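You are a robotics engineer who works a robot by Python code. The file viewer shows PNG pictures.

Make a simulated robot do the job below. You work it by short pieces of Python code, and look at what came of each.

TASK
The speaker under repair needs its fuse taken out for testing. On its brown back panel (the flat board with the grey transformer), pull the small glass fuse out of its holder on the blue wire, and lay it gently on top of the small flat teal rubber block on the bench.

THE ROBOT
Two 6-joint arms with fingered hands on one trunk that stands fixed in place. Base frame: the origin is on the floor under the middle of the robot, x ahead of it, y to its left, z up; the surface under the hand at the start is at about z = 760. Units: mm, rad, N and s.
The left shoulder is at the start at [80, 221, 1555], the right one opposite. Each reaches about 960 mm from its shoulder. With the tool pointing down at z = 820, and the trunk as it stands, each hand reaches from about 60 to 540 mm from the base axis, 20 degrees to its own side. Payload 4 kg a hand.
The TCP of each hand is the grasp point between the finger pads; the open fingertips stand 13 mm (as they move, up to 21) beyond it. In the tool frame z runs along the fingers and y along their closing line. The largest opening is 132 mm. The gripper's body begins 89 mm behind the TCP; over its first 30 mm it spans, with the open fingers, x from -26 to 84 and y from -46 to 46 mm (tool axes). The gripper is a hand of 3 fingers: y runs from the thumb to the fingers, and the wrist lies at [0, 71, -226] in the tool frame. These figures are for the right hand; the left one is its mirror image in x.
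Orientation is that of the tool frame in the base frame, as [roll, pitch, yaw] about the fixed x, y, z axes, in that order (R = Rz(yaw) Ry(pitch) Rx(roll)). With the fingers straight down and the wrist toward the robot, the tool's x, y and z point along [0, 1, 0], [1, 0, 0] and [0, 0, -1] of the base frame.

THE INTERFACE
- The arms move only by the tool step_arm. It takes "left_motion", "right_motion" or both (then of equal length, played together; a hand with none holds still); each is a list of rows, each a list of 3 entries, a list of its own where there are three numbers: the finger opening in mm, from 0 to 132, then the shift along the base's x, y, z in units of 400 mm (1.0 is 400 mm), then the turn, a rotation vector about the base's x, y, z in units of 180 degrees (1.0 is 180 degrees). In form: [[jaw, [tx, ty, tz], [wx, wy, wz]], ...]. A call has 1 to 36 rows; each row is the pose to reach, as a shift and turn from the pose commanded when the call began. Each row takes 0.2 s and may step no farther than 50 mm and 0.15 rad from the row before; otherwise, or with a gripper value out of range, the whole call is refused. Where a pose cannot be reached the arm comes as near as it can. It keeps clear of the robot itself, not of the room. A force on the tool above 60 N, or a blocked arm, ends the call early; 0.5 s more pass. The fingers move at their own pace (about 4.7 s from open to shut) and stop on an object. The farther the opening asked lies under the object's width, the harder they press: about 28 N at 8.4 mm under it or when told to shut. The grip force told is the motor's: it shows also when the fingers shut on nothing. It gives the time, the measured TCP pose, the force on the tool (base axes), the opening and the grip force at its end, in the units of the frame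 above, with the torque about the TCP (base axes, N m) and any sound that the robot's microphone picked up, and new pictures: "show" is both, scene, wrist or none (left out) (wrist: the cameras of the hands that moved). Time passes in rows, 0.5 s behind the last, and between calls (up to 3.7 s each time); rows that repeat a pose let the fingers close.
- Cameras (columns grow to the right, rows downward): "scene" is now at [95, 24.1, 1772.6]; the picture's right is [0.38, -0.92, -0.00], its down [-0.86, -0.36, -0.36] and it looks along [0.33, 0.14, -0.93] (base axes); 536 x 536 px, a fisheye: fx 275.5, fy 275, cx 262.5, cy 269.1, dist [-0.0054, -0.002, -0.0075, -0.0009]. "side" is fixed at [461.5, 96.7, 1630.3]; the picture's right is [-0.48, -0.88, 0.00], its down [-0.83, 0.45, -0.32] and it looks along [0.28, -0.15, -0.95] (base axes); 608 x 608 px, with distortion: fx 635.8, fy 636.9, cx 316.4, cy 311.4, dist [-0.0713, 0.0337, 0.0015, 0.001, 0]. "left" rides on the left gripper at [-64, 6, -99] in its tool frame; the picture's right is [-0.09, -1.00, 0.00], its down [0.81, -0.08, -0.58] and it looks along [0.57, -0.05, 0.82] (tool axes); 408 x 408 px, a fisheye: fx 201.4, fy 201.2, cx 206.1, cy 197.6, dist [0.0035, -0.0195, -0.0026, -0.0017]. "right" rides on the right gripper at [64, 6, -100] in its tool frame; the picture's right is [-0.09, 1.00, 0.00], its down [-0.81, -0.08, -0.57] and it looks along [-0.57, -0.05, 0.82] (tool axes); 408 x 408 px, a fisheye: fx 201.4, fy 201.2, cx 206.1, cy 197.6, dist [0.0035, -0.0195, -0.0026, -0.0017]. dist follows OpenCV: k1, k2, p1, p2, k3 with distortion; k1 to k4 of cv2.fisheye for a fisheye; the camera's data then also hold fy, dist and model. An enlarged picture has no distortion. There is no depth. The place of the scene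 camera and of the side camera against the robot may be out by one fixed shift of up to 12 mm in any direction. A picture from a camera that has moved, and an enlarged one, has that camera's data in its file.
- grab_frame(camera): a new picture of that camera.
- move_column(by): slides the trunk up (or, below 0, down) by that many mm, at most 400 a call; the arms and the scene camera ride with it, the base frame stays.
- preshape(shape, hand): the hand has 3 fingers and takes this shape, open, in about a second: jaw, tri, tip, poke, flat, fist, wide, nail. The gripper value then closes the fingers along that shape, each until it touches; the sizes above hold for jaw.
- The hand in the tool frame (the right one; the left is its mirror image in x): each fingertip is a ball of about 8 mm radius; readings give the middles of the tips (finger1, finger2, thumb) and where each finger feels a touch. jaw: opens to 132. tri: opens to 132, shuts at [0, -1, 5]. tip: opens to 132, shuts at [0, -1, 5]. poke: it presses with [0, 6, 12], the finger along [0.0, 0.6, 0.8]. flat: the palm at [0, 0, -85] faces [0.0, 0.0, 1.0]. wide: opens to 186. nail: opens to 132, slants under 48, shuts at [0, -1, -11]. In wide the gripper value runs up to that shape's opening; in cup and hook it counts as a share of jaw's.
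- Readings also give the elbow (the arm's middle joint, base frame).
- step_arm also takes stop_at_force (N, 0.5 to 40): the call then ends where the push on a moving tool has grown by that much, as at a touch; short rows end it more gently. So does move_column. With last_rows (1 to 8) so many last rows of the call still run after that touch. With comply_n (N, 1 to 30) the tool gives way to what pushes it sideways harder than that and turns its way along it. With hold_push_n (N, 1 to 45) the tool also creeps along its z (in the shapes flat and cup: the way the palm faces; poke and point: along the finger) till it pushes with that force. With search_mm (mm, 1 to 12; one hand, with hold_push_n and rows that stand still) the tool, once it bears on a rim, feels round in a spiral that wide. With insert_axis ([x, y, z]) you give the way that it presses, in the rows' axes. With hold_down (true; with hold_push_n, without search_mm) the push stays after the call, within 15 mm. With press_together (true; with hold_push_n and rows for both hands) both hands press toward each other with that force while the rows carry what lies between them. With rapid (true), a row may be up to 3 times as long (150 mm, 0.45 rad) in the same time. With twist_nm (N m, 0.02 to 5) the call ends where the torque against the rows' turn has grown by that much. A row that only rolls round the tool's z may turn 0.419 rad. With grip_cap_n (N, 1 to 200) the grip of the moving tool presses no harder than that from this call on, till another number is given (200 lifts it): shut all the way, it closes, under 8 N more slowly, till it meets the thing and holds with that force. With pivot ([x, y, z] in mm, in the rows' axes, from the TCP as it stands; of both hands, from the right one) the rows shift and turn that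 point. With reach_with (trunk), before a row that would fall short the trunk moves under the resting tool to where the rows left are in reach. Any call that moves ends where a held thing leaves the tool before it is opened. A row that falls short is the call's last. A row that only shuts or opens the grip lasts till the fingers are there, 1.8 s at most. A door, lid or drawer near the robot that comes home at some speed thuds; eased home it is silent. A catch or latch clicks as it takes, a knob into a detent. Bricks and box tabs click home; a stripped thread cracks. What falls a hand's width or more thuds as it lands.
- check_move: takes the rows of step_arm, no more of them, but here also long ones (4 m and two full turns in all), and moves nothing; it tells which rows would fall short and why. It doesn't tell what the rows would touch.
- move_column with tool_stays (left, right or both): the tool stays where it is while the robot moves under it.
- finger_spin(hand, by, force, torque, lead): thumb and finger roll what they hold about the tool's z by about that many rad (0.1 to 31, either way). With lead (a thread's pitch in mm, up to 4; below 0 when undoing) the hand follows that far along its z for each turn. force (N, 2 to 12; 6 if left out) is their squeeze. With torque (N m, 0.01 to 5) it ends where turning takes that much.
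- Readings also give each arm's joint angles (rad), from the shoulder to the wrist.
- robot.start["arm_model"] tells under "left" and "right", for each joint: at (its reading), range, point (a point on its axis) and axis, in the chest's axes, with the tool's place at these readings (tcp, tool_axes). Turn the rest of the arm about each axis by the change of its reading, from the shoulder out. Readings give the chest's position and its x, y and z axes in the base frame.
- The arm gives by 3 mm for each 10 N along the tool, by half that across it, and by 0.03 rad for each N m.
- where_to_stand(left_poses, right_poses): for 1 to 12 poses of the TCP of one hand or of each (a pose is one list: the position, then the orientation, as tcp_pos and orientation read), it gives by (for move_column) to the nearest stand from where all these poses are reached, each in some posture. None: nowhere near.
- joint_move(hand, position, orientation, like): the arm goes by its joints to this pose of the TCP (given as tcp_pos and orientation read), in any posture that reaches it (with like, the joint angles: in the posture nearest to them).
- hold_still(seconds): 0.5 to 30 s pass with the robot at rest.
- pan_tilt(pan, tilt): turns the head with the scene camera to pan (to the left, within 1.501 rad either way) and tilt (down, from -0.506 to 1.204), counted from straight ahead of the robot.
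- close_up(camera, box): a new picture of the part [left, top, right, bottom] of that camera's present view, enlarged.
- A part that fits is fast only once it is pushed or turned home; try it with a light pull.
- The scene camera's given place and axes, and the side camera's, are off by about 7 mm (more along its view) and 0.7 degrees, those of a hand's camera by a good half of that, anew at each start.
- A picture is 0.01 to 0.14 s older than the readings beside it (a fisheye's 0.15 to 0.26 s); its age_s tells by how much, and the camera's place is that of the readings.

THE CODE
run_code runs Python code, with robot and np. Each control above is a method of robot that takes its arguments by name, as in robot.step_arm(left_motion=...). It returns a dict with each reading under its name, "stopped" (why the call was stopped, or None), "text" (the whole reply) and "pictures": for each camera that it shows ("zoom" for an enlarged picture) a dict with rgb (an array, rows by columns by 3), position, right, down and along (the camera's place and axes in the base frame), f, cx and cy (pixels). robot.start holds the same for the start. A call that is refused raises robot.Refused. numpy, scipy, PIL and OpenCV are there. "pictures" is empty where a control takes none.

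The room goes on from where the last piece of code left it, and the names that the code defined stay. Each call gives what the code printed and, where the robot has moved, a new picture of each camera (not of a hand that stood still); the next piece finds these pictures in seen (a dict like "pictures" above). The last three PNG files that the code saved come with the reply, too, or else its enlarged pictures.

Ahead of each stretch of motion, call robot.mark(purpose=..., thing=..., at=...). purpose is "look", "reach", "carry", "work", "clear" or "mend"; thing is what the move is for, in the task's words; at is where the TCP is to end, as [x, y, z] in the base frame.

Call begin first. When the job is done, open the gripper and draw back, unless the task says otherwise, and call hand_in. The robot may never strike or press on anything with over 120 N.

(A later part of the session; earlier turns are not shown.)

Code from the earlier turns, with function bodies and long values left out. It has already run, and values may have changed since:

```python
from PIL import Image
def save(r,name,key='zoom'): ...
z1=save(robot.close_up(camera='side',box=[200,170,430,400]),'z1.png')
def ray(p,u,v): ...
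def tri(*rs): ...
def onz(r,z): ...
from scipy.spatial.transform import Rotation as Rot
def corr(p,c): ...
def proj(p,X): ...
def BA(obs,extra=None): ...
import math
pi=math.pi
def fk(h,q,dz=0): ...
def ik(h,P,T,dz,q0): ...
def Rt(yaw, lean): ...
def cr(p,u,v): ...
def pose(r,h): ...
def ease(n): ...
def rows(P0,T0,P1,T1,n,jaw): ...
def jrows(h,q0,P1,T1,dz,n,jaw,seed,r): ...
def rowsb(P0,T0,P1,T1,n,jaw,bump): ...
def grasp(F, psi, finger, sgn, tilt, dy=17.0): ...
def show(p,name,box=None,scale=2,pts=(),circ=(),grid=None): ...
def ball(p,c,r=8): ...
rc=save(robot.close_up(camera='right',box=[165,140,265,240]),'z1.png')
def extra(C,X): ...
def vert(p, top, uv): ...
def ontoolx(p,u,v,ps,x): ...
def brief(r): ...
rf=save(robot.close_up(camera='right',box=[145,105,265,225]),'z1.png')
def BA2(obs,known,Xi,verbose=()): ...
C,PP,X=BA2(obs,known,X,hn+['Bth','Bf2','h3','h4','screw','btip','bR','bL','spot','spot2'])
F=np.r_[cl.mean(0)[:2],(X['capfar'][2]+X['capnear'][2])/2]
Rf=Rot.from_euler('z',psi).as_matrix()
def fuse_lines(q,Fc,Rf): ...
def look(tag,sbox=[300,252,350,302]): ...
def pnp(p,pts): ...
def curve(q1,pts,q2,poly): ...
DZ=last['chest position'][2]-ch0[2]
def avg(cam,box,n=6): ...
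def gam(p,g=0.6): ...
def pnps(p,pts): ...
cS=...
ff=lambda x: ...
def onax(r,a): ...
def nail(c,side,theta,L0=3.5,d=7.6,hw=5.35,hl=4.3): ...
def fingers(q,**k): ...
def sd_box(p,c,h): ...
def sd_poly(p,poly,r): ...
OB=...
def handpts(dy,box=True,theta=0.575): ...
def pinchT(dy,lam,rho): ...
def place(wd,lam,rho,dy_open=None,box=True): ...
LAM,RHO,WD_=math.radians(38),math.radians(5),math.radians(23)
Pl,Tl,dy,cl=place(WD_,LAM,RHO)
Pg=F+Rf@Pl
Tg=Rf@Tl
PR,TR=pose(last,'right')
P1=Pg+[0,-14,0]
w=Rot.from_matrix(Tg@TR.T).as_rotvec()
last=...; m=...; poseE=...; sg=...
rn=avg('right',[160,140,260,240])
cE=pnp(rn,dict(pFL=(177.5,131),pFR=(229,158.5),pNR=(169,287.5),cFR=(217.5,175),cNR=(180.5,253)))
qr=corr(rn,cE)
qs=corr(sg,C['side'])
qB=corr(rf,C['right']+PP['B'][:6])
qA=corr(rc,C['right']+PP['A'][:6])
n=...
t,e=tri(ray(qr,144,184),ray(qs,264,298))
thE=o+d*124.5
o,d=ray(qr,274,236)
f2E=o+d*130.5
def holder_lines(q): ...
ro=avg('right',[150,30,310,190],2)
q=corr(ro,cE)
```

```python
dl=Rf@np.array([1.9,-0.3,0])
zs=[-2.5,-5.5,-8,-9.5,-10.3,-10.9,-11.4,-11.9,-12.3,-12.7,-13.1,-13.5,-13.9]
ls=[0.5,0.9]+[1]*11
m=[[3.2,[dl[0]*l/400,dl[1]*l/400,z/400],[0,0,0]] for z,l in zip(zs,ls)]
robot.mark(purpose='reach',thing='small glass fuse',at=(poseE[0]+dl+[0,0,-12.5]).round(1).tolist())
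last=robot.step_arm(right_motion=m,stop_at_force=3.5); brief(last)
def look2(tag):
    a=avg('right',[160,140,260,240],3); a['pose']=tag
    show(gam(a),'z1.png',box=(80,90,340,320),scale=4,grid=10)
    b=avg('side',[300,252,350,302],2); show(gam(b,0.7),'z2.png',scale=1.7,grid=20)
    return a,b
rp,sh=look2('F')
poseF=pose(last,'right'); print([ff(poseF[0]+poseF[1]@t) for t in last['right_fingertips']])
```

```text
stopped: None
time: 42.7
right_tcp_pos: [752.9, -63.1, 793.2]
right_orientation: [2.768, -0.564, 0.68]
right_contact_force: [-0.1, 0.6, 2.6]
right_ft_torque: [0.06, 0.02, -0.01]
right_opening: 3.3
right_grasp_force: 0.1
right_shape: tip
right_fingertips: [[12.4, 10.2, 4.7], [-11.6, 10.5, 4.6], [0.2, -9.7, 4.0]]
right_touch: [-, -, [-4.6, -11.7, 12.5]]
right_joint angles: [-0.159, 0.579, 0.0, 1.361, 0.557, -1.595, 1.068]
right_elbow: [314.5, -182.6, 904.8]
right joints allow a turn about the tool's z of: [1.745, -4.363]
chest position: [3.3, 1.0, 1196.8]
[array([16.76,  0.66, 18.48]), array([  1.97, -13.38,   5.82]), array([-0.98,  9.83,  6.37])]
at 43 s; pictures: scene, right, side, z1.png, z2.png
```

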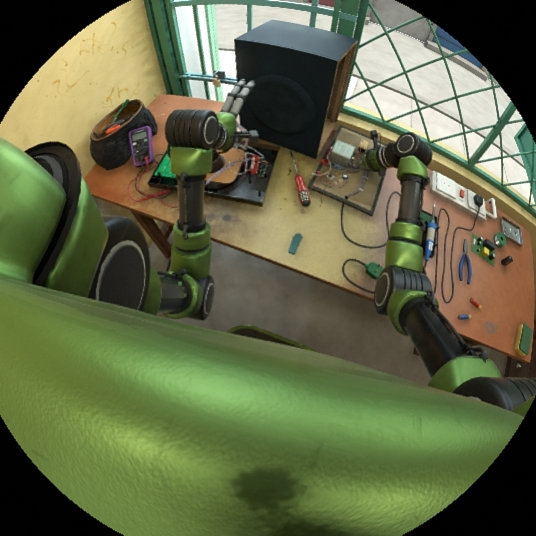

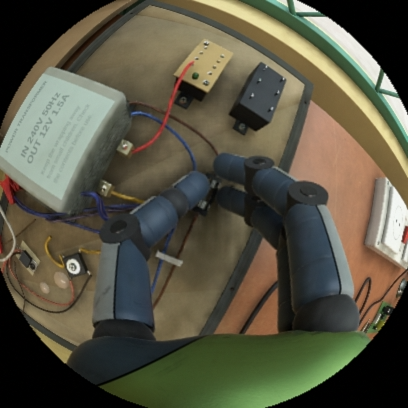

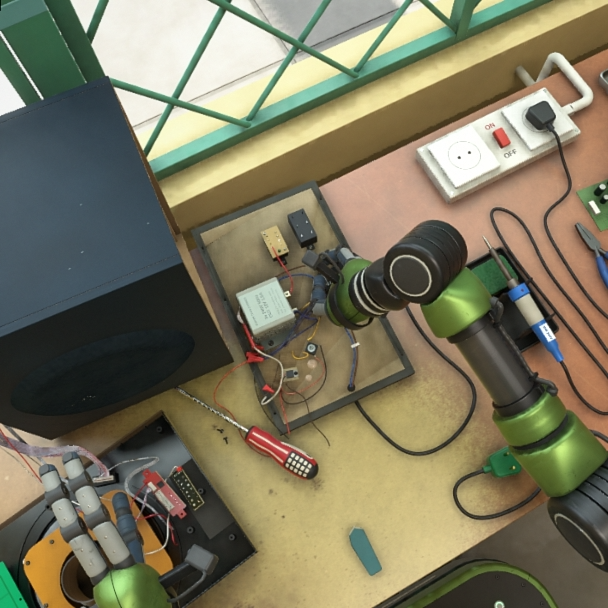

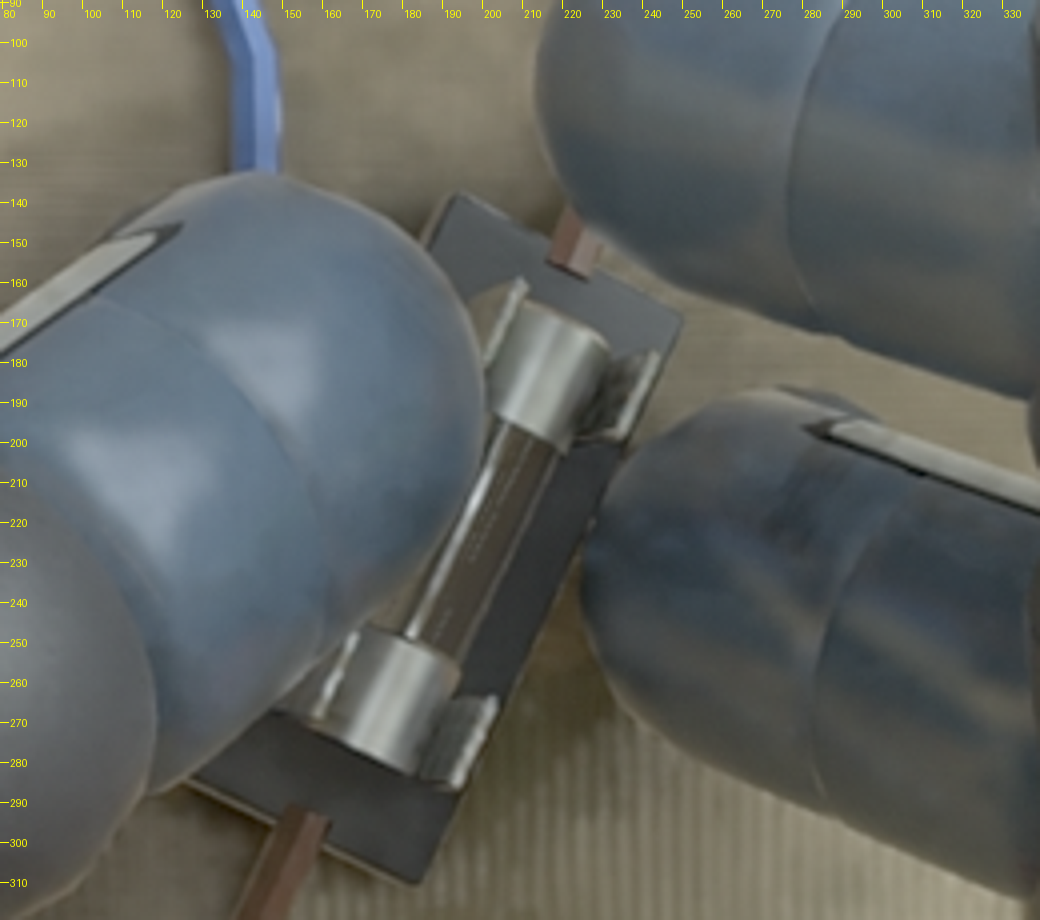

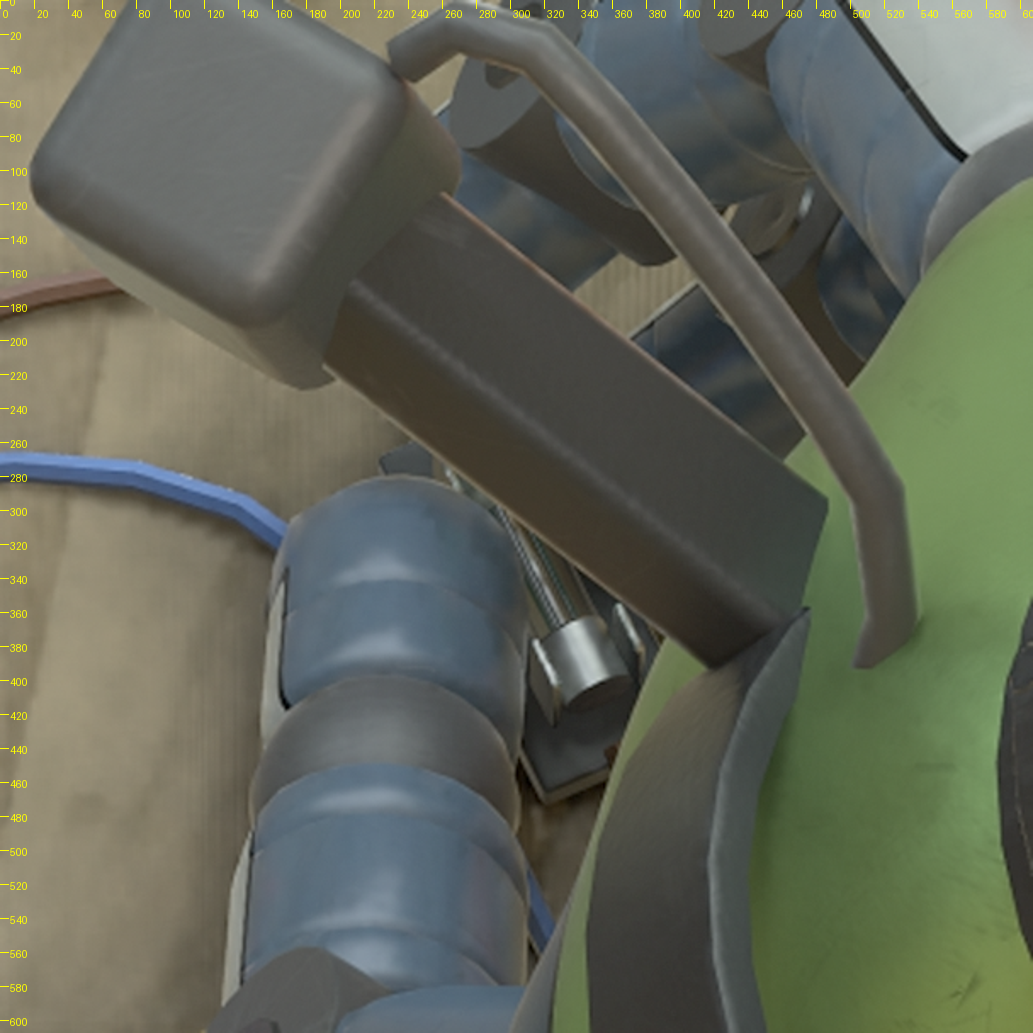

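```python
cF=pnp(rp,dict(pFL=(194,137.5),pFR=(250,168),pNR=(184,310.5),cFR=(238,187),cNR=(197.5,274.5),cFL=(205,169.5),cNL=(163,258)))
qr=corr(rp,cF); print('camera',ff(qr['position']))
for n,uv,ds in (('th',(149,184),(123,124.5,126)),('f2',(273.5,235.5),(129,130.5,132))):
    o,d=ray(qr,*uv); print(n,[ff(o+d*k) for k in ds])
t,e=tri(ray(qr,149,184),cr(sh,236,348)); print(ff(t),e)
print('touch',ff(poseF[0]+poseF[1]@[-4.6,-11.7,12.5]),'tool y',Rf.T@poseF[1][:,1])
o,d=ray(qr,149,184); a=o+d*124.5; o,d=ray(qr,273.5,235.5); b=o+d*130.5
show(gam(rp),'z1.png',box=(80,100,340,320),scale=4,grid=10,circ=[ball(qr,a),ball(qr,b)]+holder_lines(qr))
```

```text
pnp [-0.257 -1.204 -1.68   0.001 -0.     0.001] 2.0077024753328896
camera [-20.15  28.15 126.29]
th [array([ 1.16, 10.68,  6.42]), array([ 1.42, 10.47,  4.96]), array([ 1.68, 10.25,  3.5 ])]
f2 [array([  3.3 , -11.62,   5.84]), array([  3.57, -12.08,   4.44]), array([  3.85, -12.54,   3.04])]
[1.98 9.81 1.77] [0.19188676123818493, 0.1918867612381893]
touch [ 0.28  9.3  -3.5 ] tool y [ 0.49  -0.815  0.308]
at 43 s; pictures: z1.png
```

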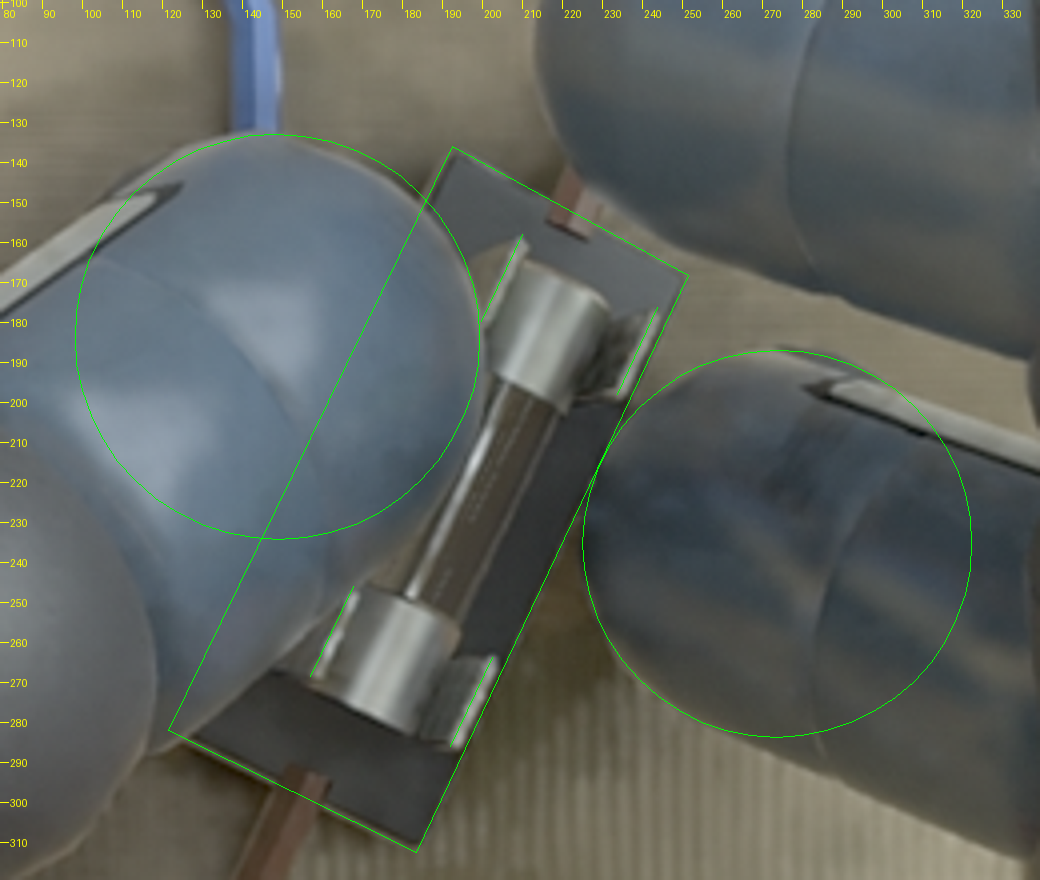

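```python
dl=Rf@np.array([-2.4,-0.2,0.0])
last=robot.step_arm(right_motion=[[3.2,(dl*s/400).tolist(),[0,0,0]] for s in (0.4,0.8,1)]); brief(last)
rq,si=look2('G')
import cv2
def track(p0,p1,pts,r=7,s=30):
    a=np.array(p0['rgb'],np.float32); b=np.array(p1['rgb'],np.float32); out={}
    for n,(u,v) in pts.items():
        T=cv2.getRectSubPix(a,(2*r+1,2*r+1),(u,v)); S=cv2.getRectSubPix(b,(2*(r+s)+1,)*2,(u,v))
        R=cv2.matchTemplate(S,T,cv2.TM_CCOEFF_NORMED); _,mx,_,l=cv2.minMaxLoc(R); out[n]=(u+l[0]-s,v+l[1]-s,round(mx,2))
    return out
print(track(rp,rq,dict(pFL=(194,137.5),pFR=(250,168),pNR=(184,310.5),cFR=(238,187),cNR=(197.5,274.5),cFL=(205,169.5),cNL=(163,258)),r=11))
```

```text
stopped: None
time: 43.7
right_tcp_pos: [751.9, -63.2, 792.2]
right_orientation: [2.765, -0.565, 0.682]
right_contact_force: [2.3, 0.1, 1.7]
right_ft_torque: [0.04, -0.02, 0.01]
right_opening: 4.3
right_grasp_force: 0.1
right_shape: tip
right_fingertips: [[12.4, 10.2, 4.7], [-11.6, 10.5, 4.6], [0.1, -10.8, 4.1]]
right_touch: [-, -, [-4.4, -13.3, 13.3]]
right_joint angles: [-0.159, 0.574, 0.0, 1.375, 0.557, -1.6, 1.07]
right_elbow: [310.8, -182.6, 903.5]
right joints allow a turn about the tool's z of: [1.745, -4.363]
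chest position: [3.5, 0.9, 1196.8]
{'pFL': (197, 128.5, 0.94), 'pFR': (269, 175, 0.84), 'pNR': (188, 300.5, 0.86), 'cFR': (242, 177, 0.9), 'cNR': (201.5, 264.5, 0.94), 'cFL': (209, 159.5, 0.83), 'cNL': (164, 254, 0.82)}
at 44 s; pictures: scene, side, z1.png, z2.png
```

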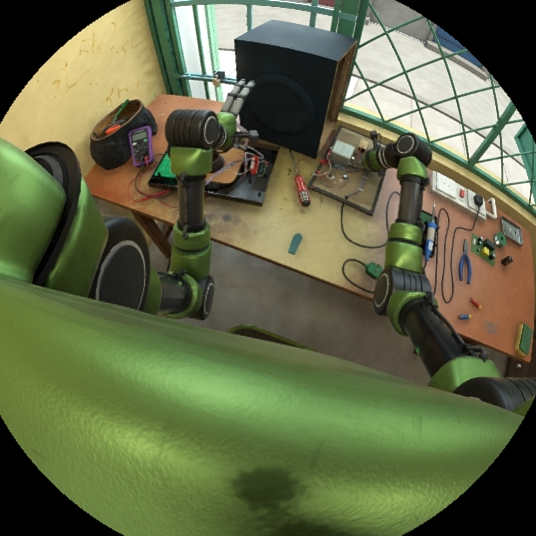

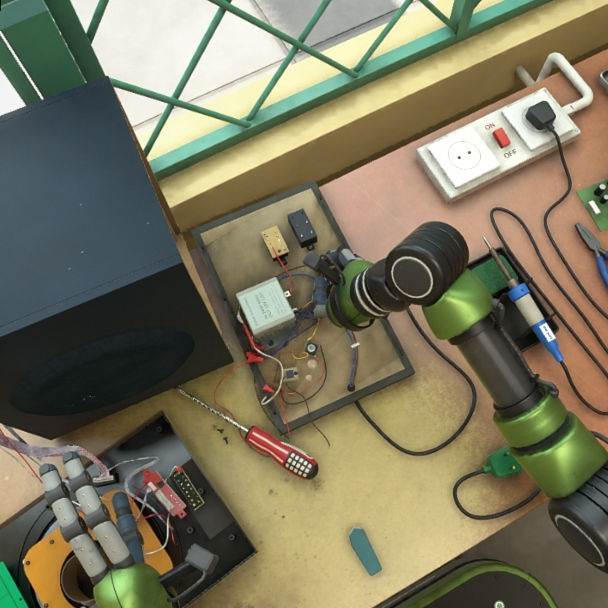

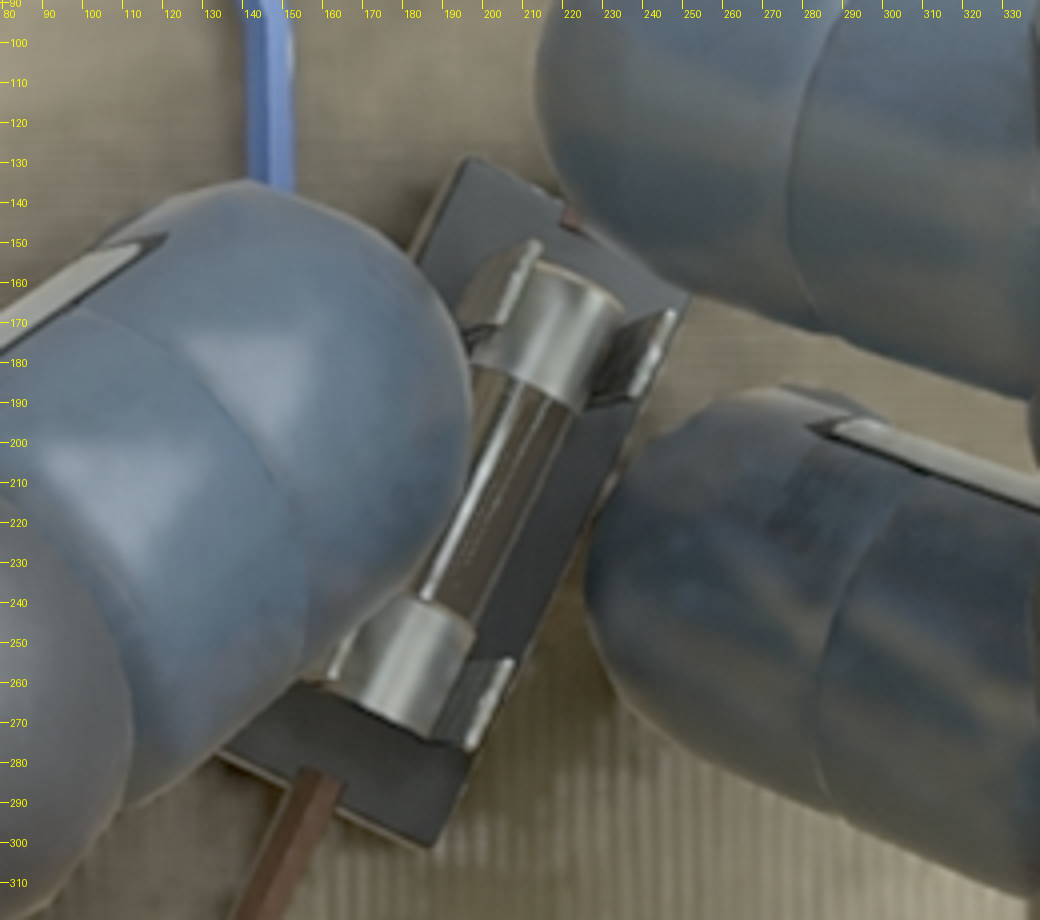

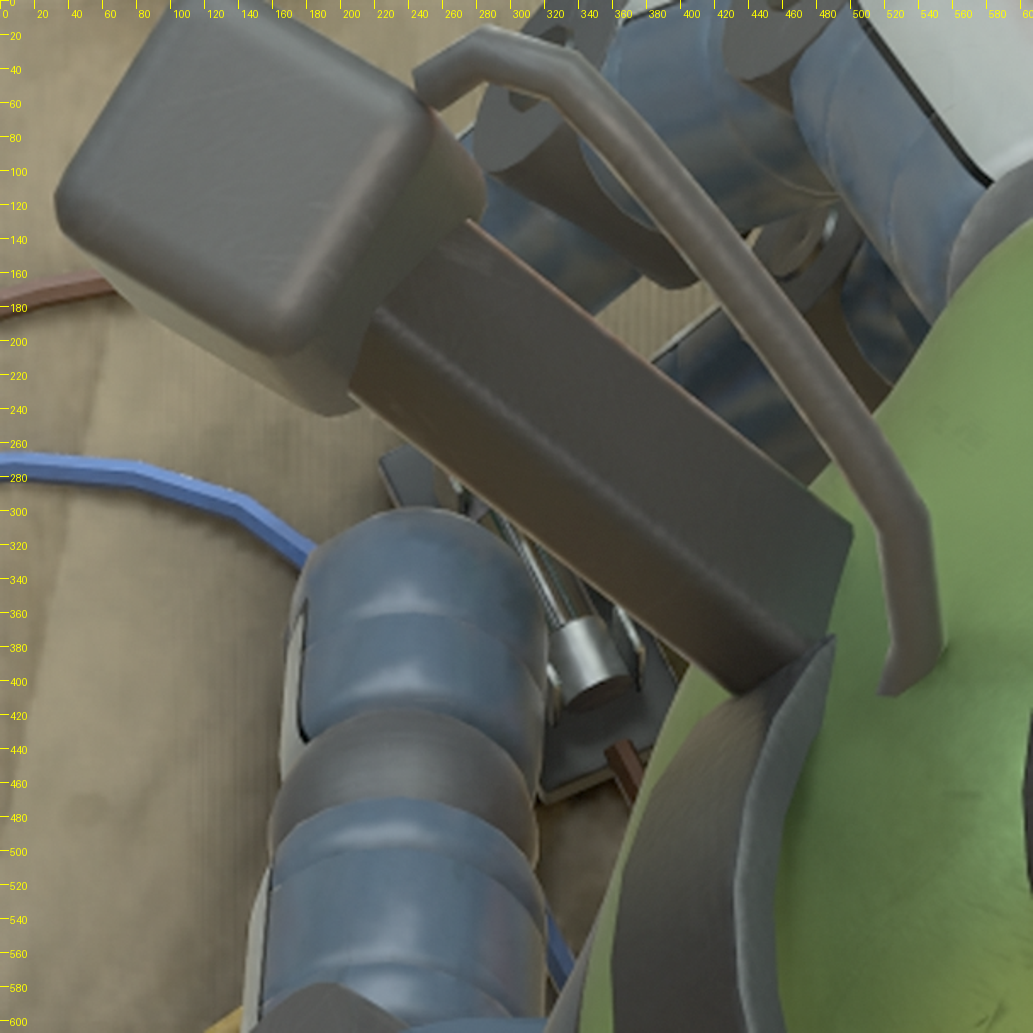

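```python
dl=Rf@np.array([-0.3,0.3,-0.5])
last=robot.step_arm(right_motion=[[0.0,(dl*s/400).tolist(),[0,0,0]] for s in (0.5,1,1,1,1)],grip_cap_n=14); brief(last)
rr,sj=look2('H')
```

```text
stopped: None
time: 45.3
right_tcp_pos: [751.3, -62.9, 794.2]
right_orientation: [2.762, -0.564, 0.682]
right_contact_force: [0.5, 1.7, 5.0]
right_mean force: [0.59, 0.85, 5.73]
right_ft_torque: [-0.06, -0.01, 0.02]
right_opening: 0.0
right_grasp_force: 13.7
right_shape: tip
right_fingertips: [[12.1, 2.1, 3.3], [-11.5, 5.6, 6.4], [0.0, -5.7, 4.2]]
right_touch: [-, [-13.9, 3.6, 13.1], [-2.5, -5.5, 11.6]]
right_joint angles: [-0.162, 0.572, 0.0, 1.377, 0.555, -1.602, 1.072]
right_elbow: [310.8, -182.6, 903.5]
right joints allow a turn about the tool's z of: [1.745, -4.363]
chest position: [3.1, 1.2, 1196.8]
at 45 s; pictures: scene, right, side, z1.png, z2.png
```

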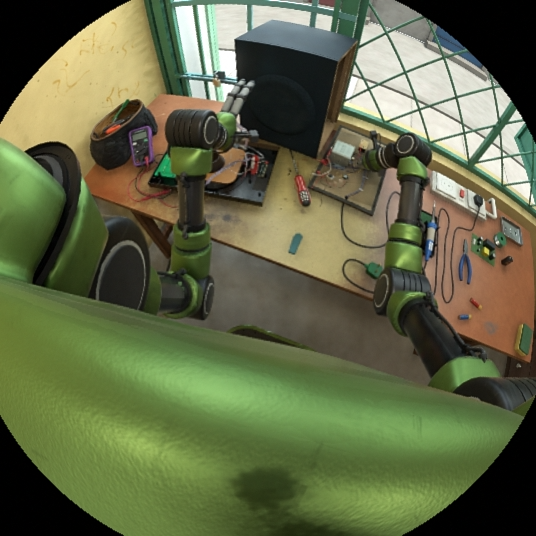

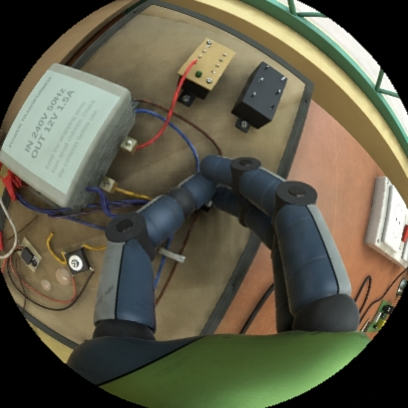

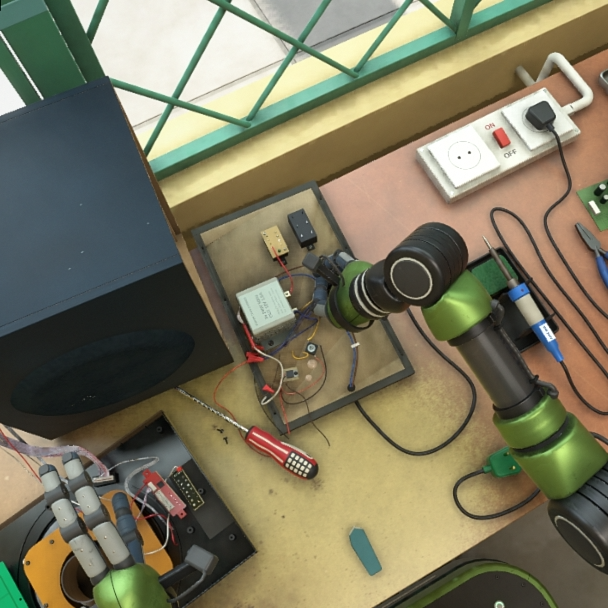

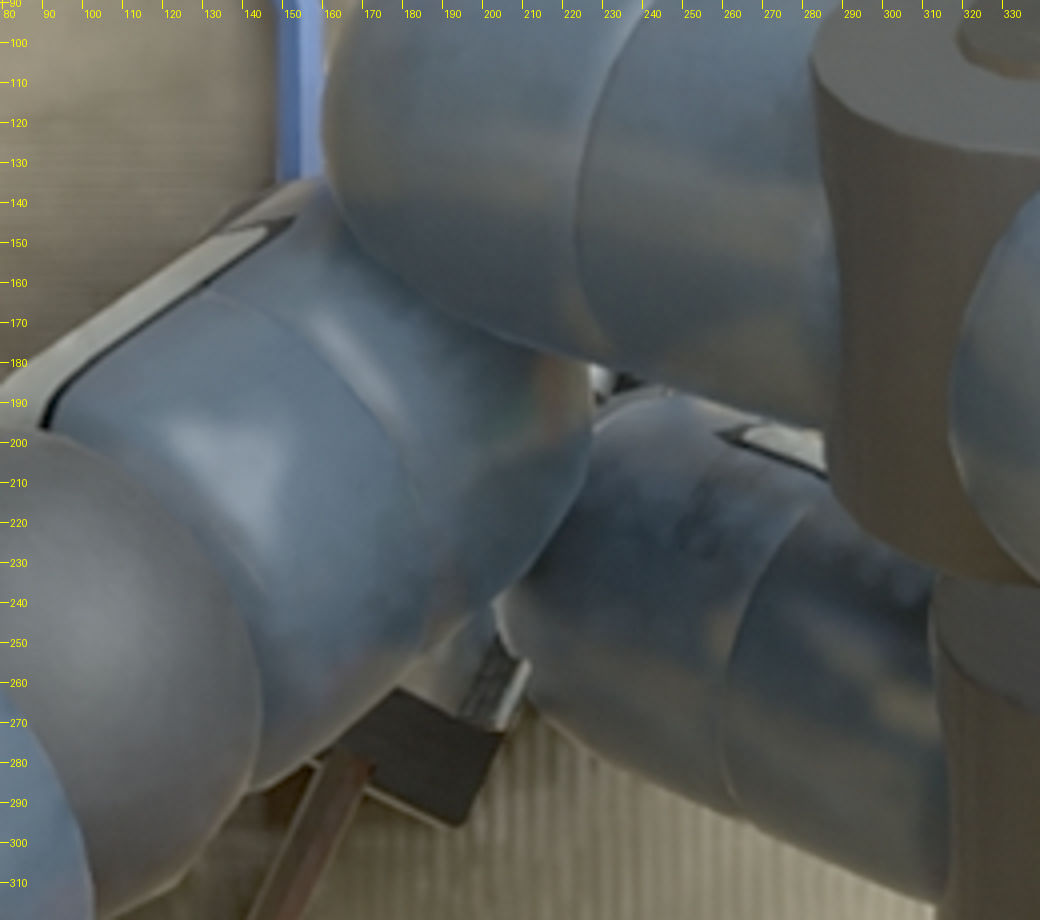

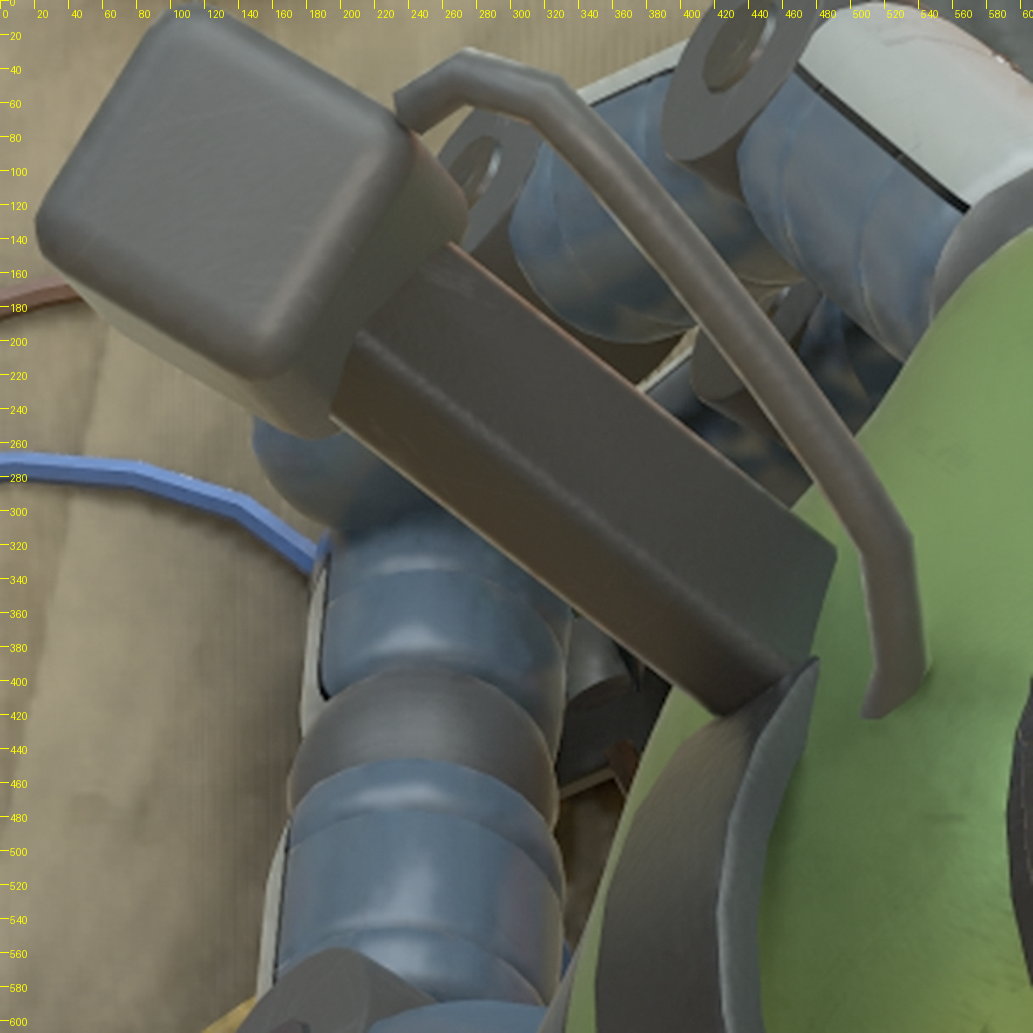

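```python
poseH=pose(last,'right'); print([ff(poseH[0]+poseH[1]@t) for t in last['right_fingertips']])
print('touch',[ff(poseH[0]+poseH[1]@t) for t in ([-13.9,3.6,13.1],[-2.5,-5.5,11.6])])
rs=avg('right',[150,30,310,190],2); rs['pose']='H'
q=corr(rs,cF); show(gam(rs),'z1.png',scale=2.4,grid=20,pts=[proj(q,X[n]) for n in ('screw','screw2','h3','h4','blkNL')])
cH=pnp(rr,dict(pNR=(194,296.5),cNR=(209,261.5)))
qr=corr(rr,cH); print('camera',ff(qr['position']))
for n,uv,ds in (('th',(176.5,184),(123,124.5,126)),('f2',(252,237),(130.5,132,133.5))):
    o,d=ray(qr,*uv); print(n,[ff(o+d*k) for k in ds])
t,e=tri(ray(qr,176.5,184),cr(sj,262,345)); print(ff(t),e)
cg=avg('scene',[335,140,395,200]); show(gam(cg),'z2.png',box=(200,200,360,340),scale=6,grid=20)
show(gam(rr),'z3.png',box=(80,100,340,320),scale=4,grid=10,circ=holder_lines(qr)+fuse_lines(qr,F,Rf))
```

```text
[array([10.13,  7.09, 17.94]), array([-0.86, -9.14,  3.98]), array([-0.61,  6.54,  8.32])]
touch [array([ 0.81, -8.45, -3.19]), array([2.5 , 5.43, 1.24])]
pnp [ 0.019 -1.15  -0.214  0.001  0.    -0.   ] 1.3972111228916415
camera [-23.21  29.03 125.74]
th [array([0.11, 7.56, 6.9 ]), array([0.39, 7.29, 5.45]), array([0.68, 7.03, 4.  ])]
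f2 [array([-1.  , -8.56,  2.77]), array([-0.74, -8.99,  1.35]), array([-0.49, -9.43, -0.06])]
[1.23 6.54 1.15] [0.020813079810380157, 0.020813079810404908]
at 45 s; pictures: z1.png, z2.png, z3.png
```

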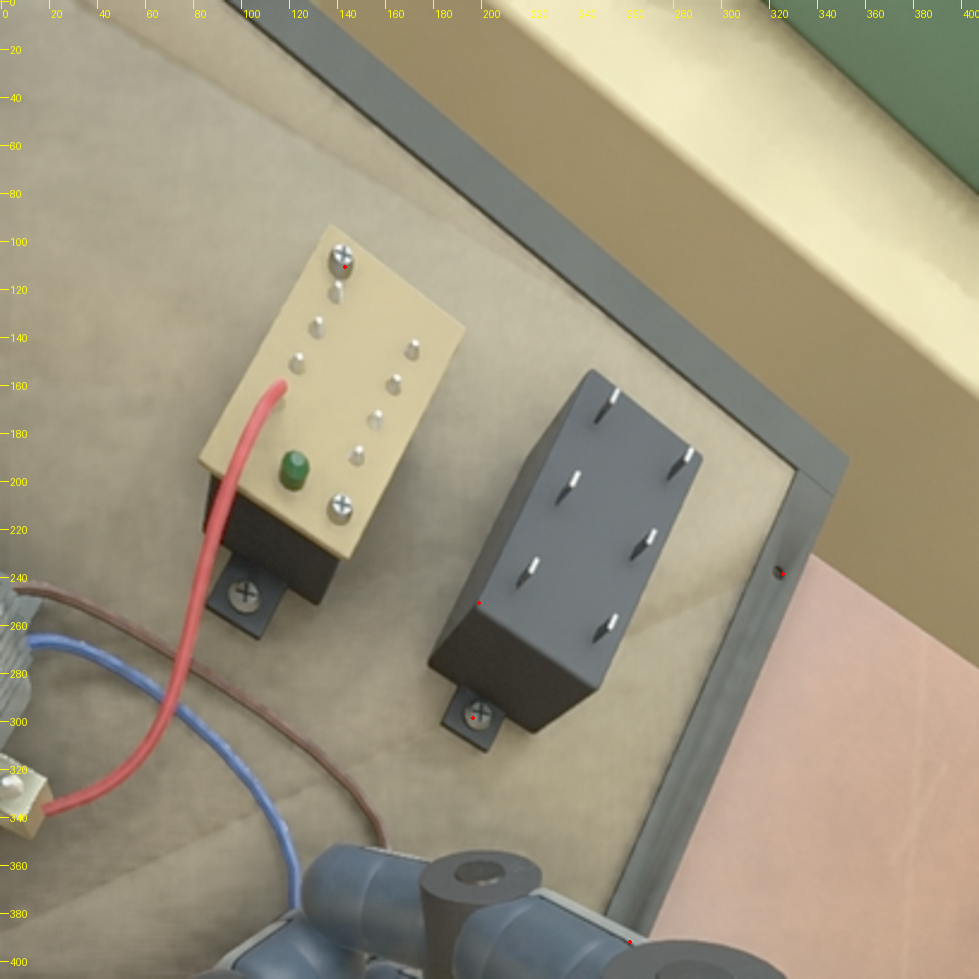

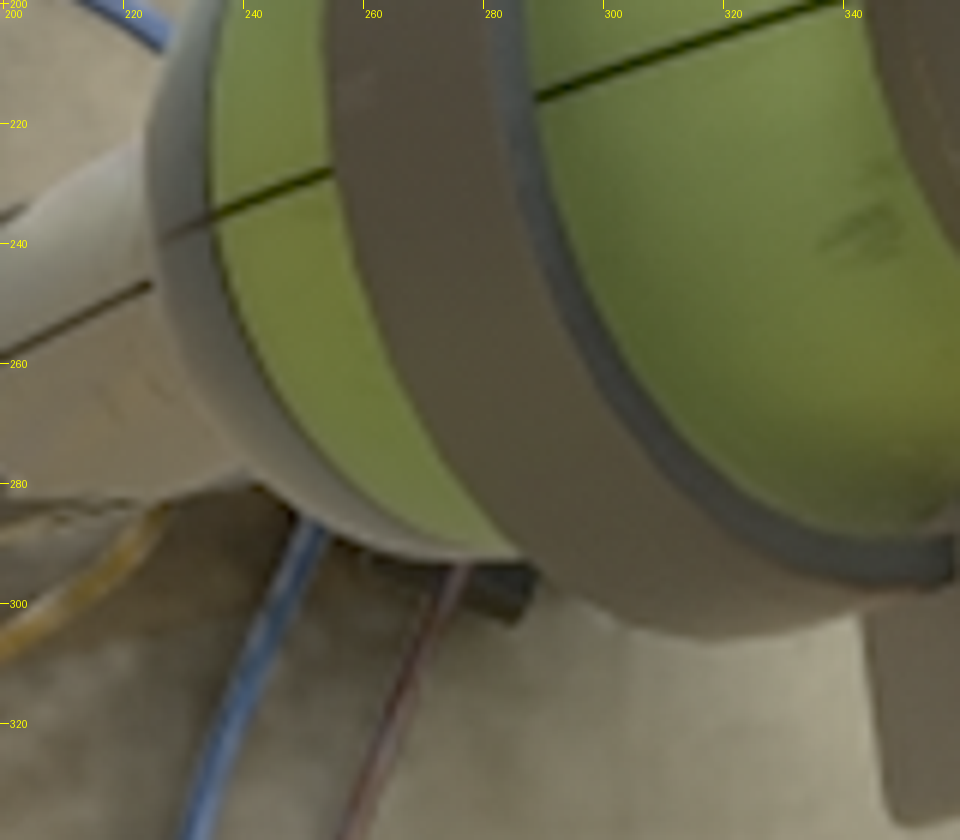

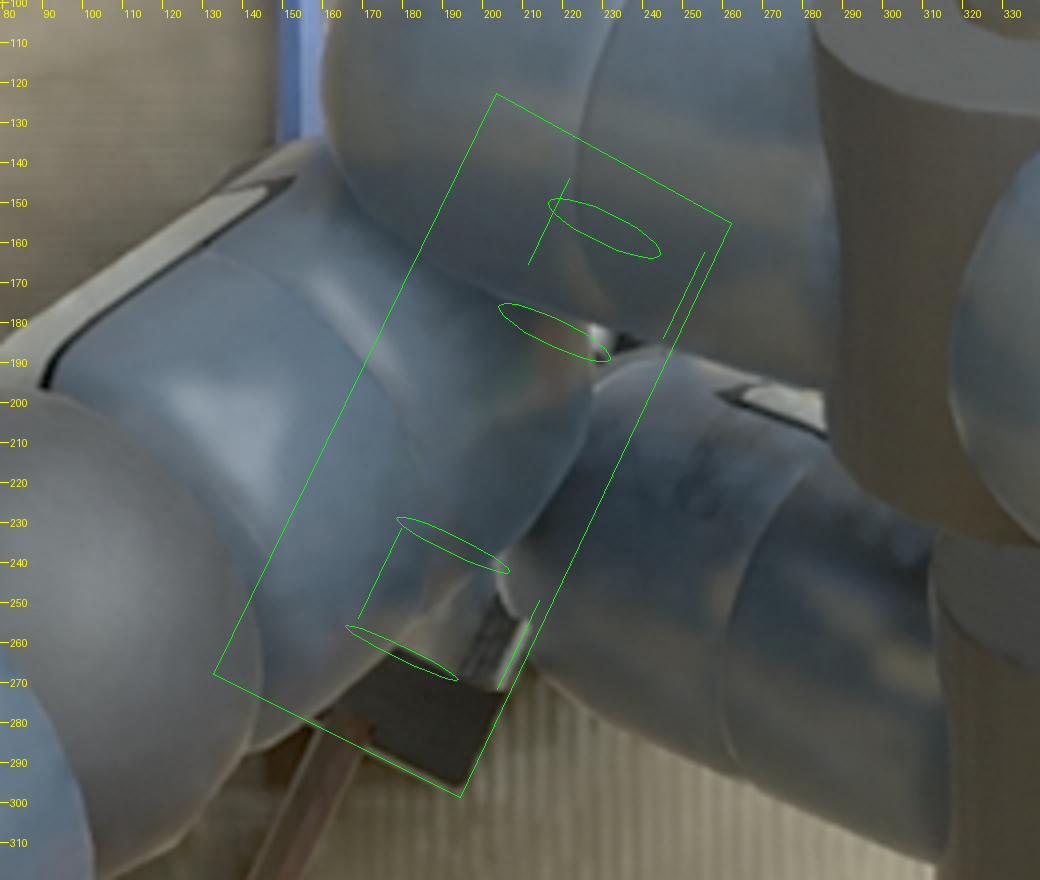

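```python
robot.mark(purpose='work',thing='small glass fuse',at=(poseH[0]+[0,0,8]).round(1).tolist())
last=robot.step_arm(right_motion=[[0.0,[0,0,z/400],[0,0,0]] for z in (1,2,3,4,5,6,7,8)],stop_at_force=20); brief(last)
rt,sk=look2('I')
cg=avg('scene',[335,140,395,200]); show(gam(cg),'z3.png',box=(200,200,360,340),scale=6,grid=20)
```

```text
stopped: None
time: 47.2
right_tcp_pos: [748.9, -64.1, 798.7]
right_orientation: [2.764, -0.565, 0.683]
right_contact_force: [0.0, 0.5, 0.0]
right_ft_torque: [-0.01, 0.0, 0.01]
right_opening: 0.0
right_grasp_force: 6.3
right_shape: tip
right_fingertips: [[11.9, 2.4, 5.2], [-11.9, 2.1, 5.6], [0.0, -4.6, 3.1]]
right_touch: [-, [-8.0, -0.6, 10.6], -]
right_joint angles: [-0.161, 0.572, 0.0, 1.395, 0.555, -1.616, 1.082]
right_elbow: [310.8, -182.6, 903.5]
right joints allow a turn about the tool's z of: [1.745, -4.189]
chest position: [3.7, 0.9, 1196.7]
heard: pop
at 47 s; pictures: scene, right, side, z1.png, z2.png, z3.png
```

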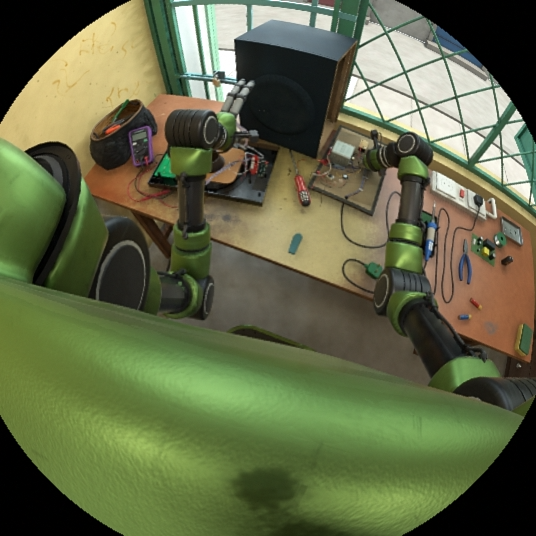

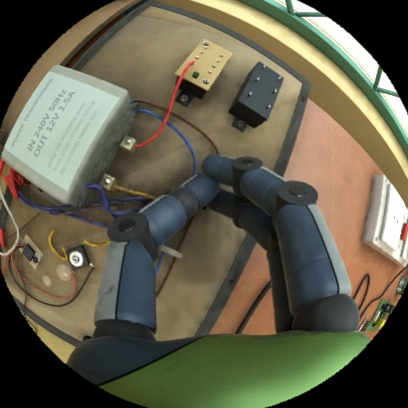

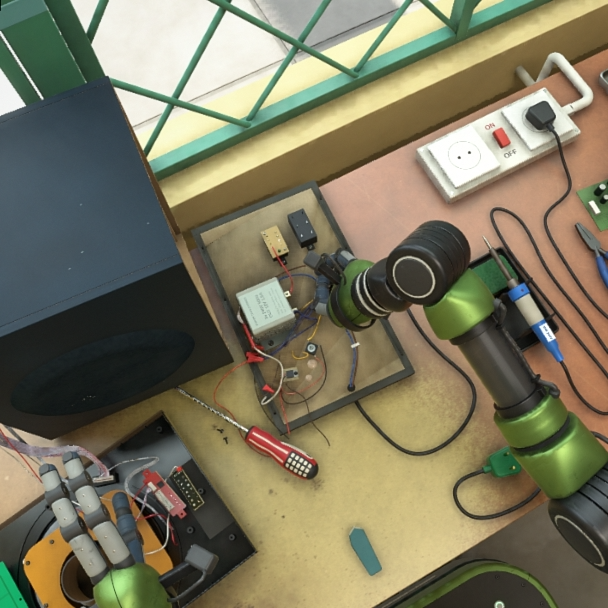

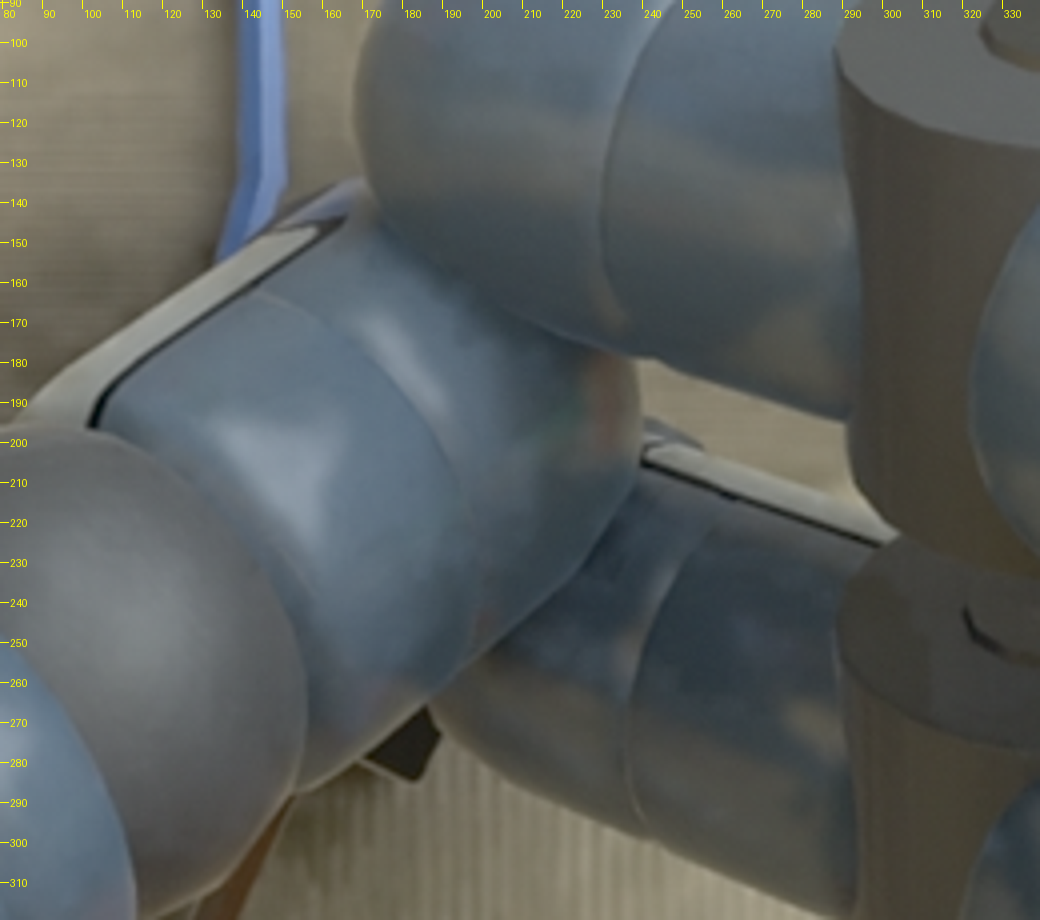

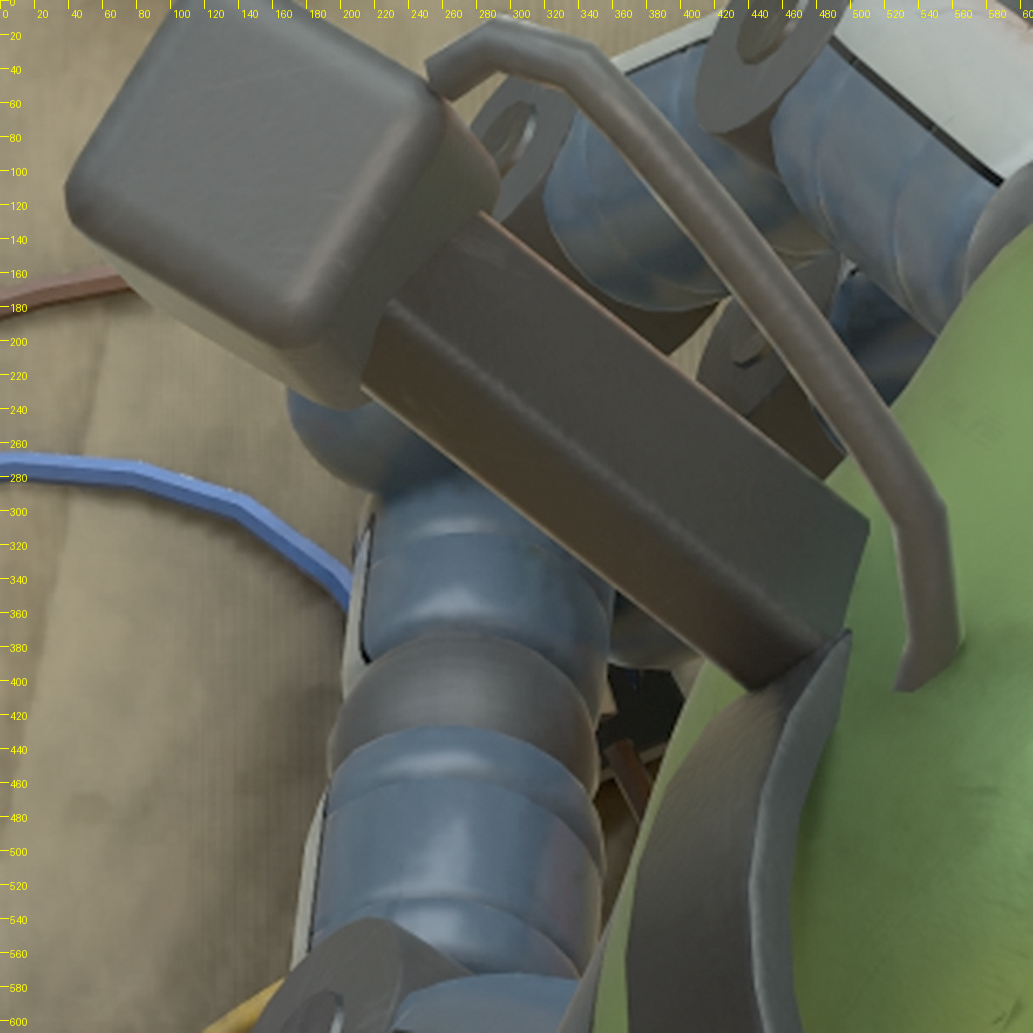

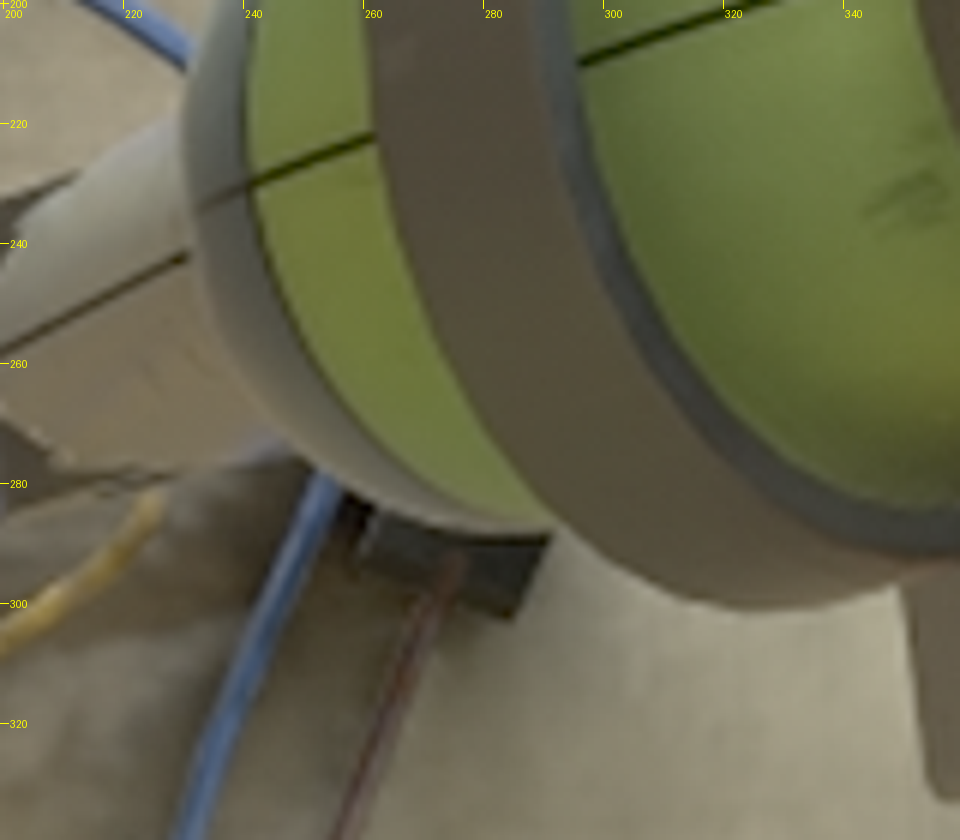

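```python
r=robot.close_up(camera='side',box=[200,170,430,400]); print(r['text'])
z1b=avg('side',[200,170,430,400],3)
df=np.abs(z1b['rgb']-np.array(z1['rgb'],float)).max(2)
Image.fromarray(np.hstack([z1b['rgb'],np.dstack([np.clip(df*4,0,255)]*3)]).astype(np.uint8)).save('z1.png')
a=avg('side',[305,259,347,301],8); show(gam(a,0.45),'z2.png',box=(240,260,460,480),scale=4.5,grid=20,circ=holder_lines(corr(a,C['side'])))
b=avg('right',[80,60,340,320],3); show(gam(b),'z3.png',scale=2.5)
```

```text
2.63 times; it has an f, cx and cy of its own
at 47 s; pictures: z1.png, z2.png, z3.png
```

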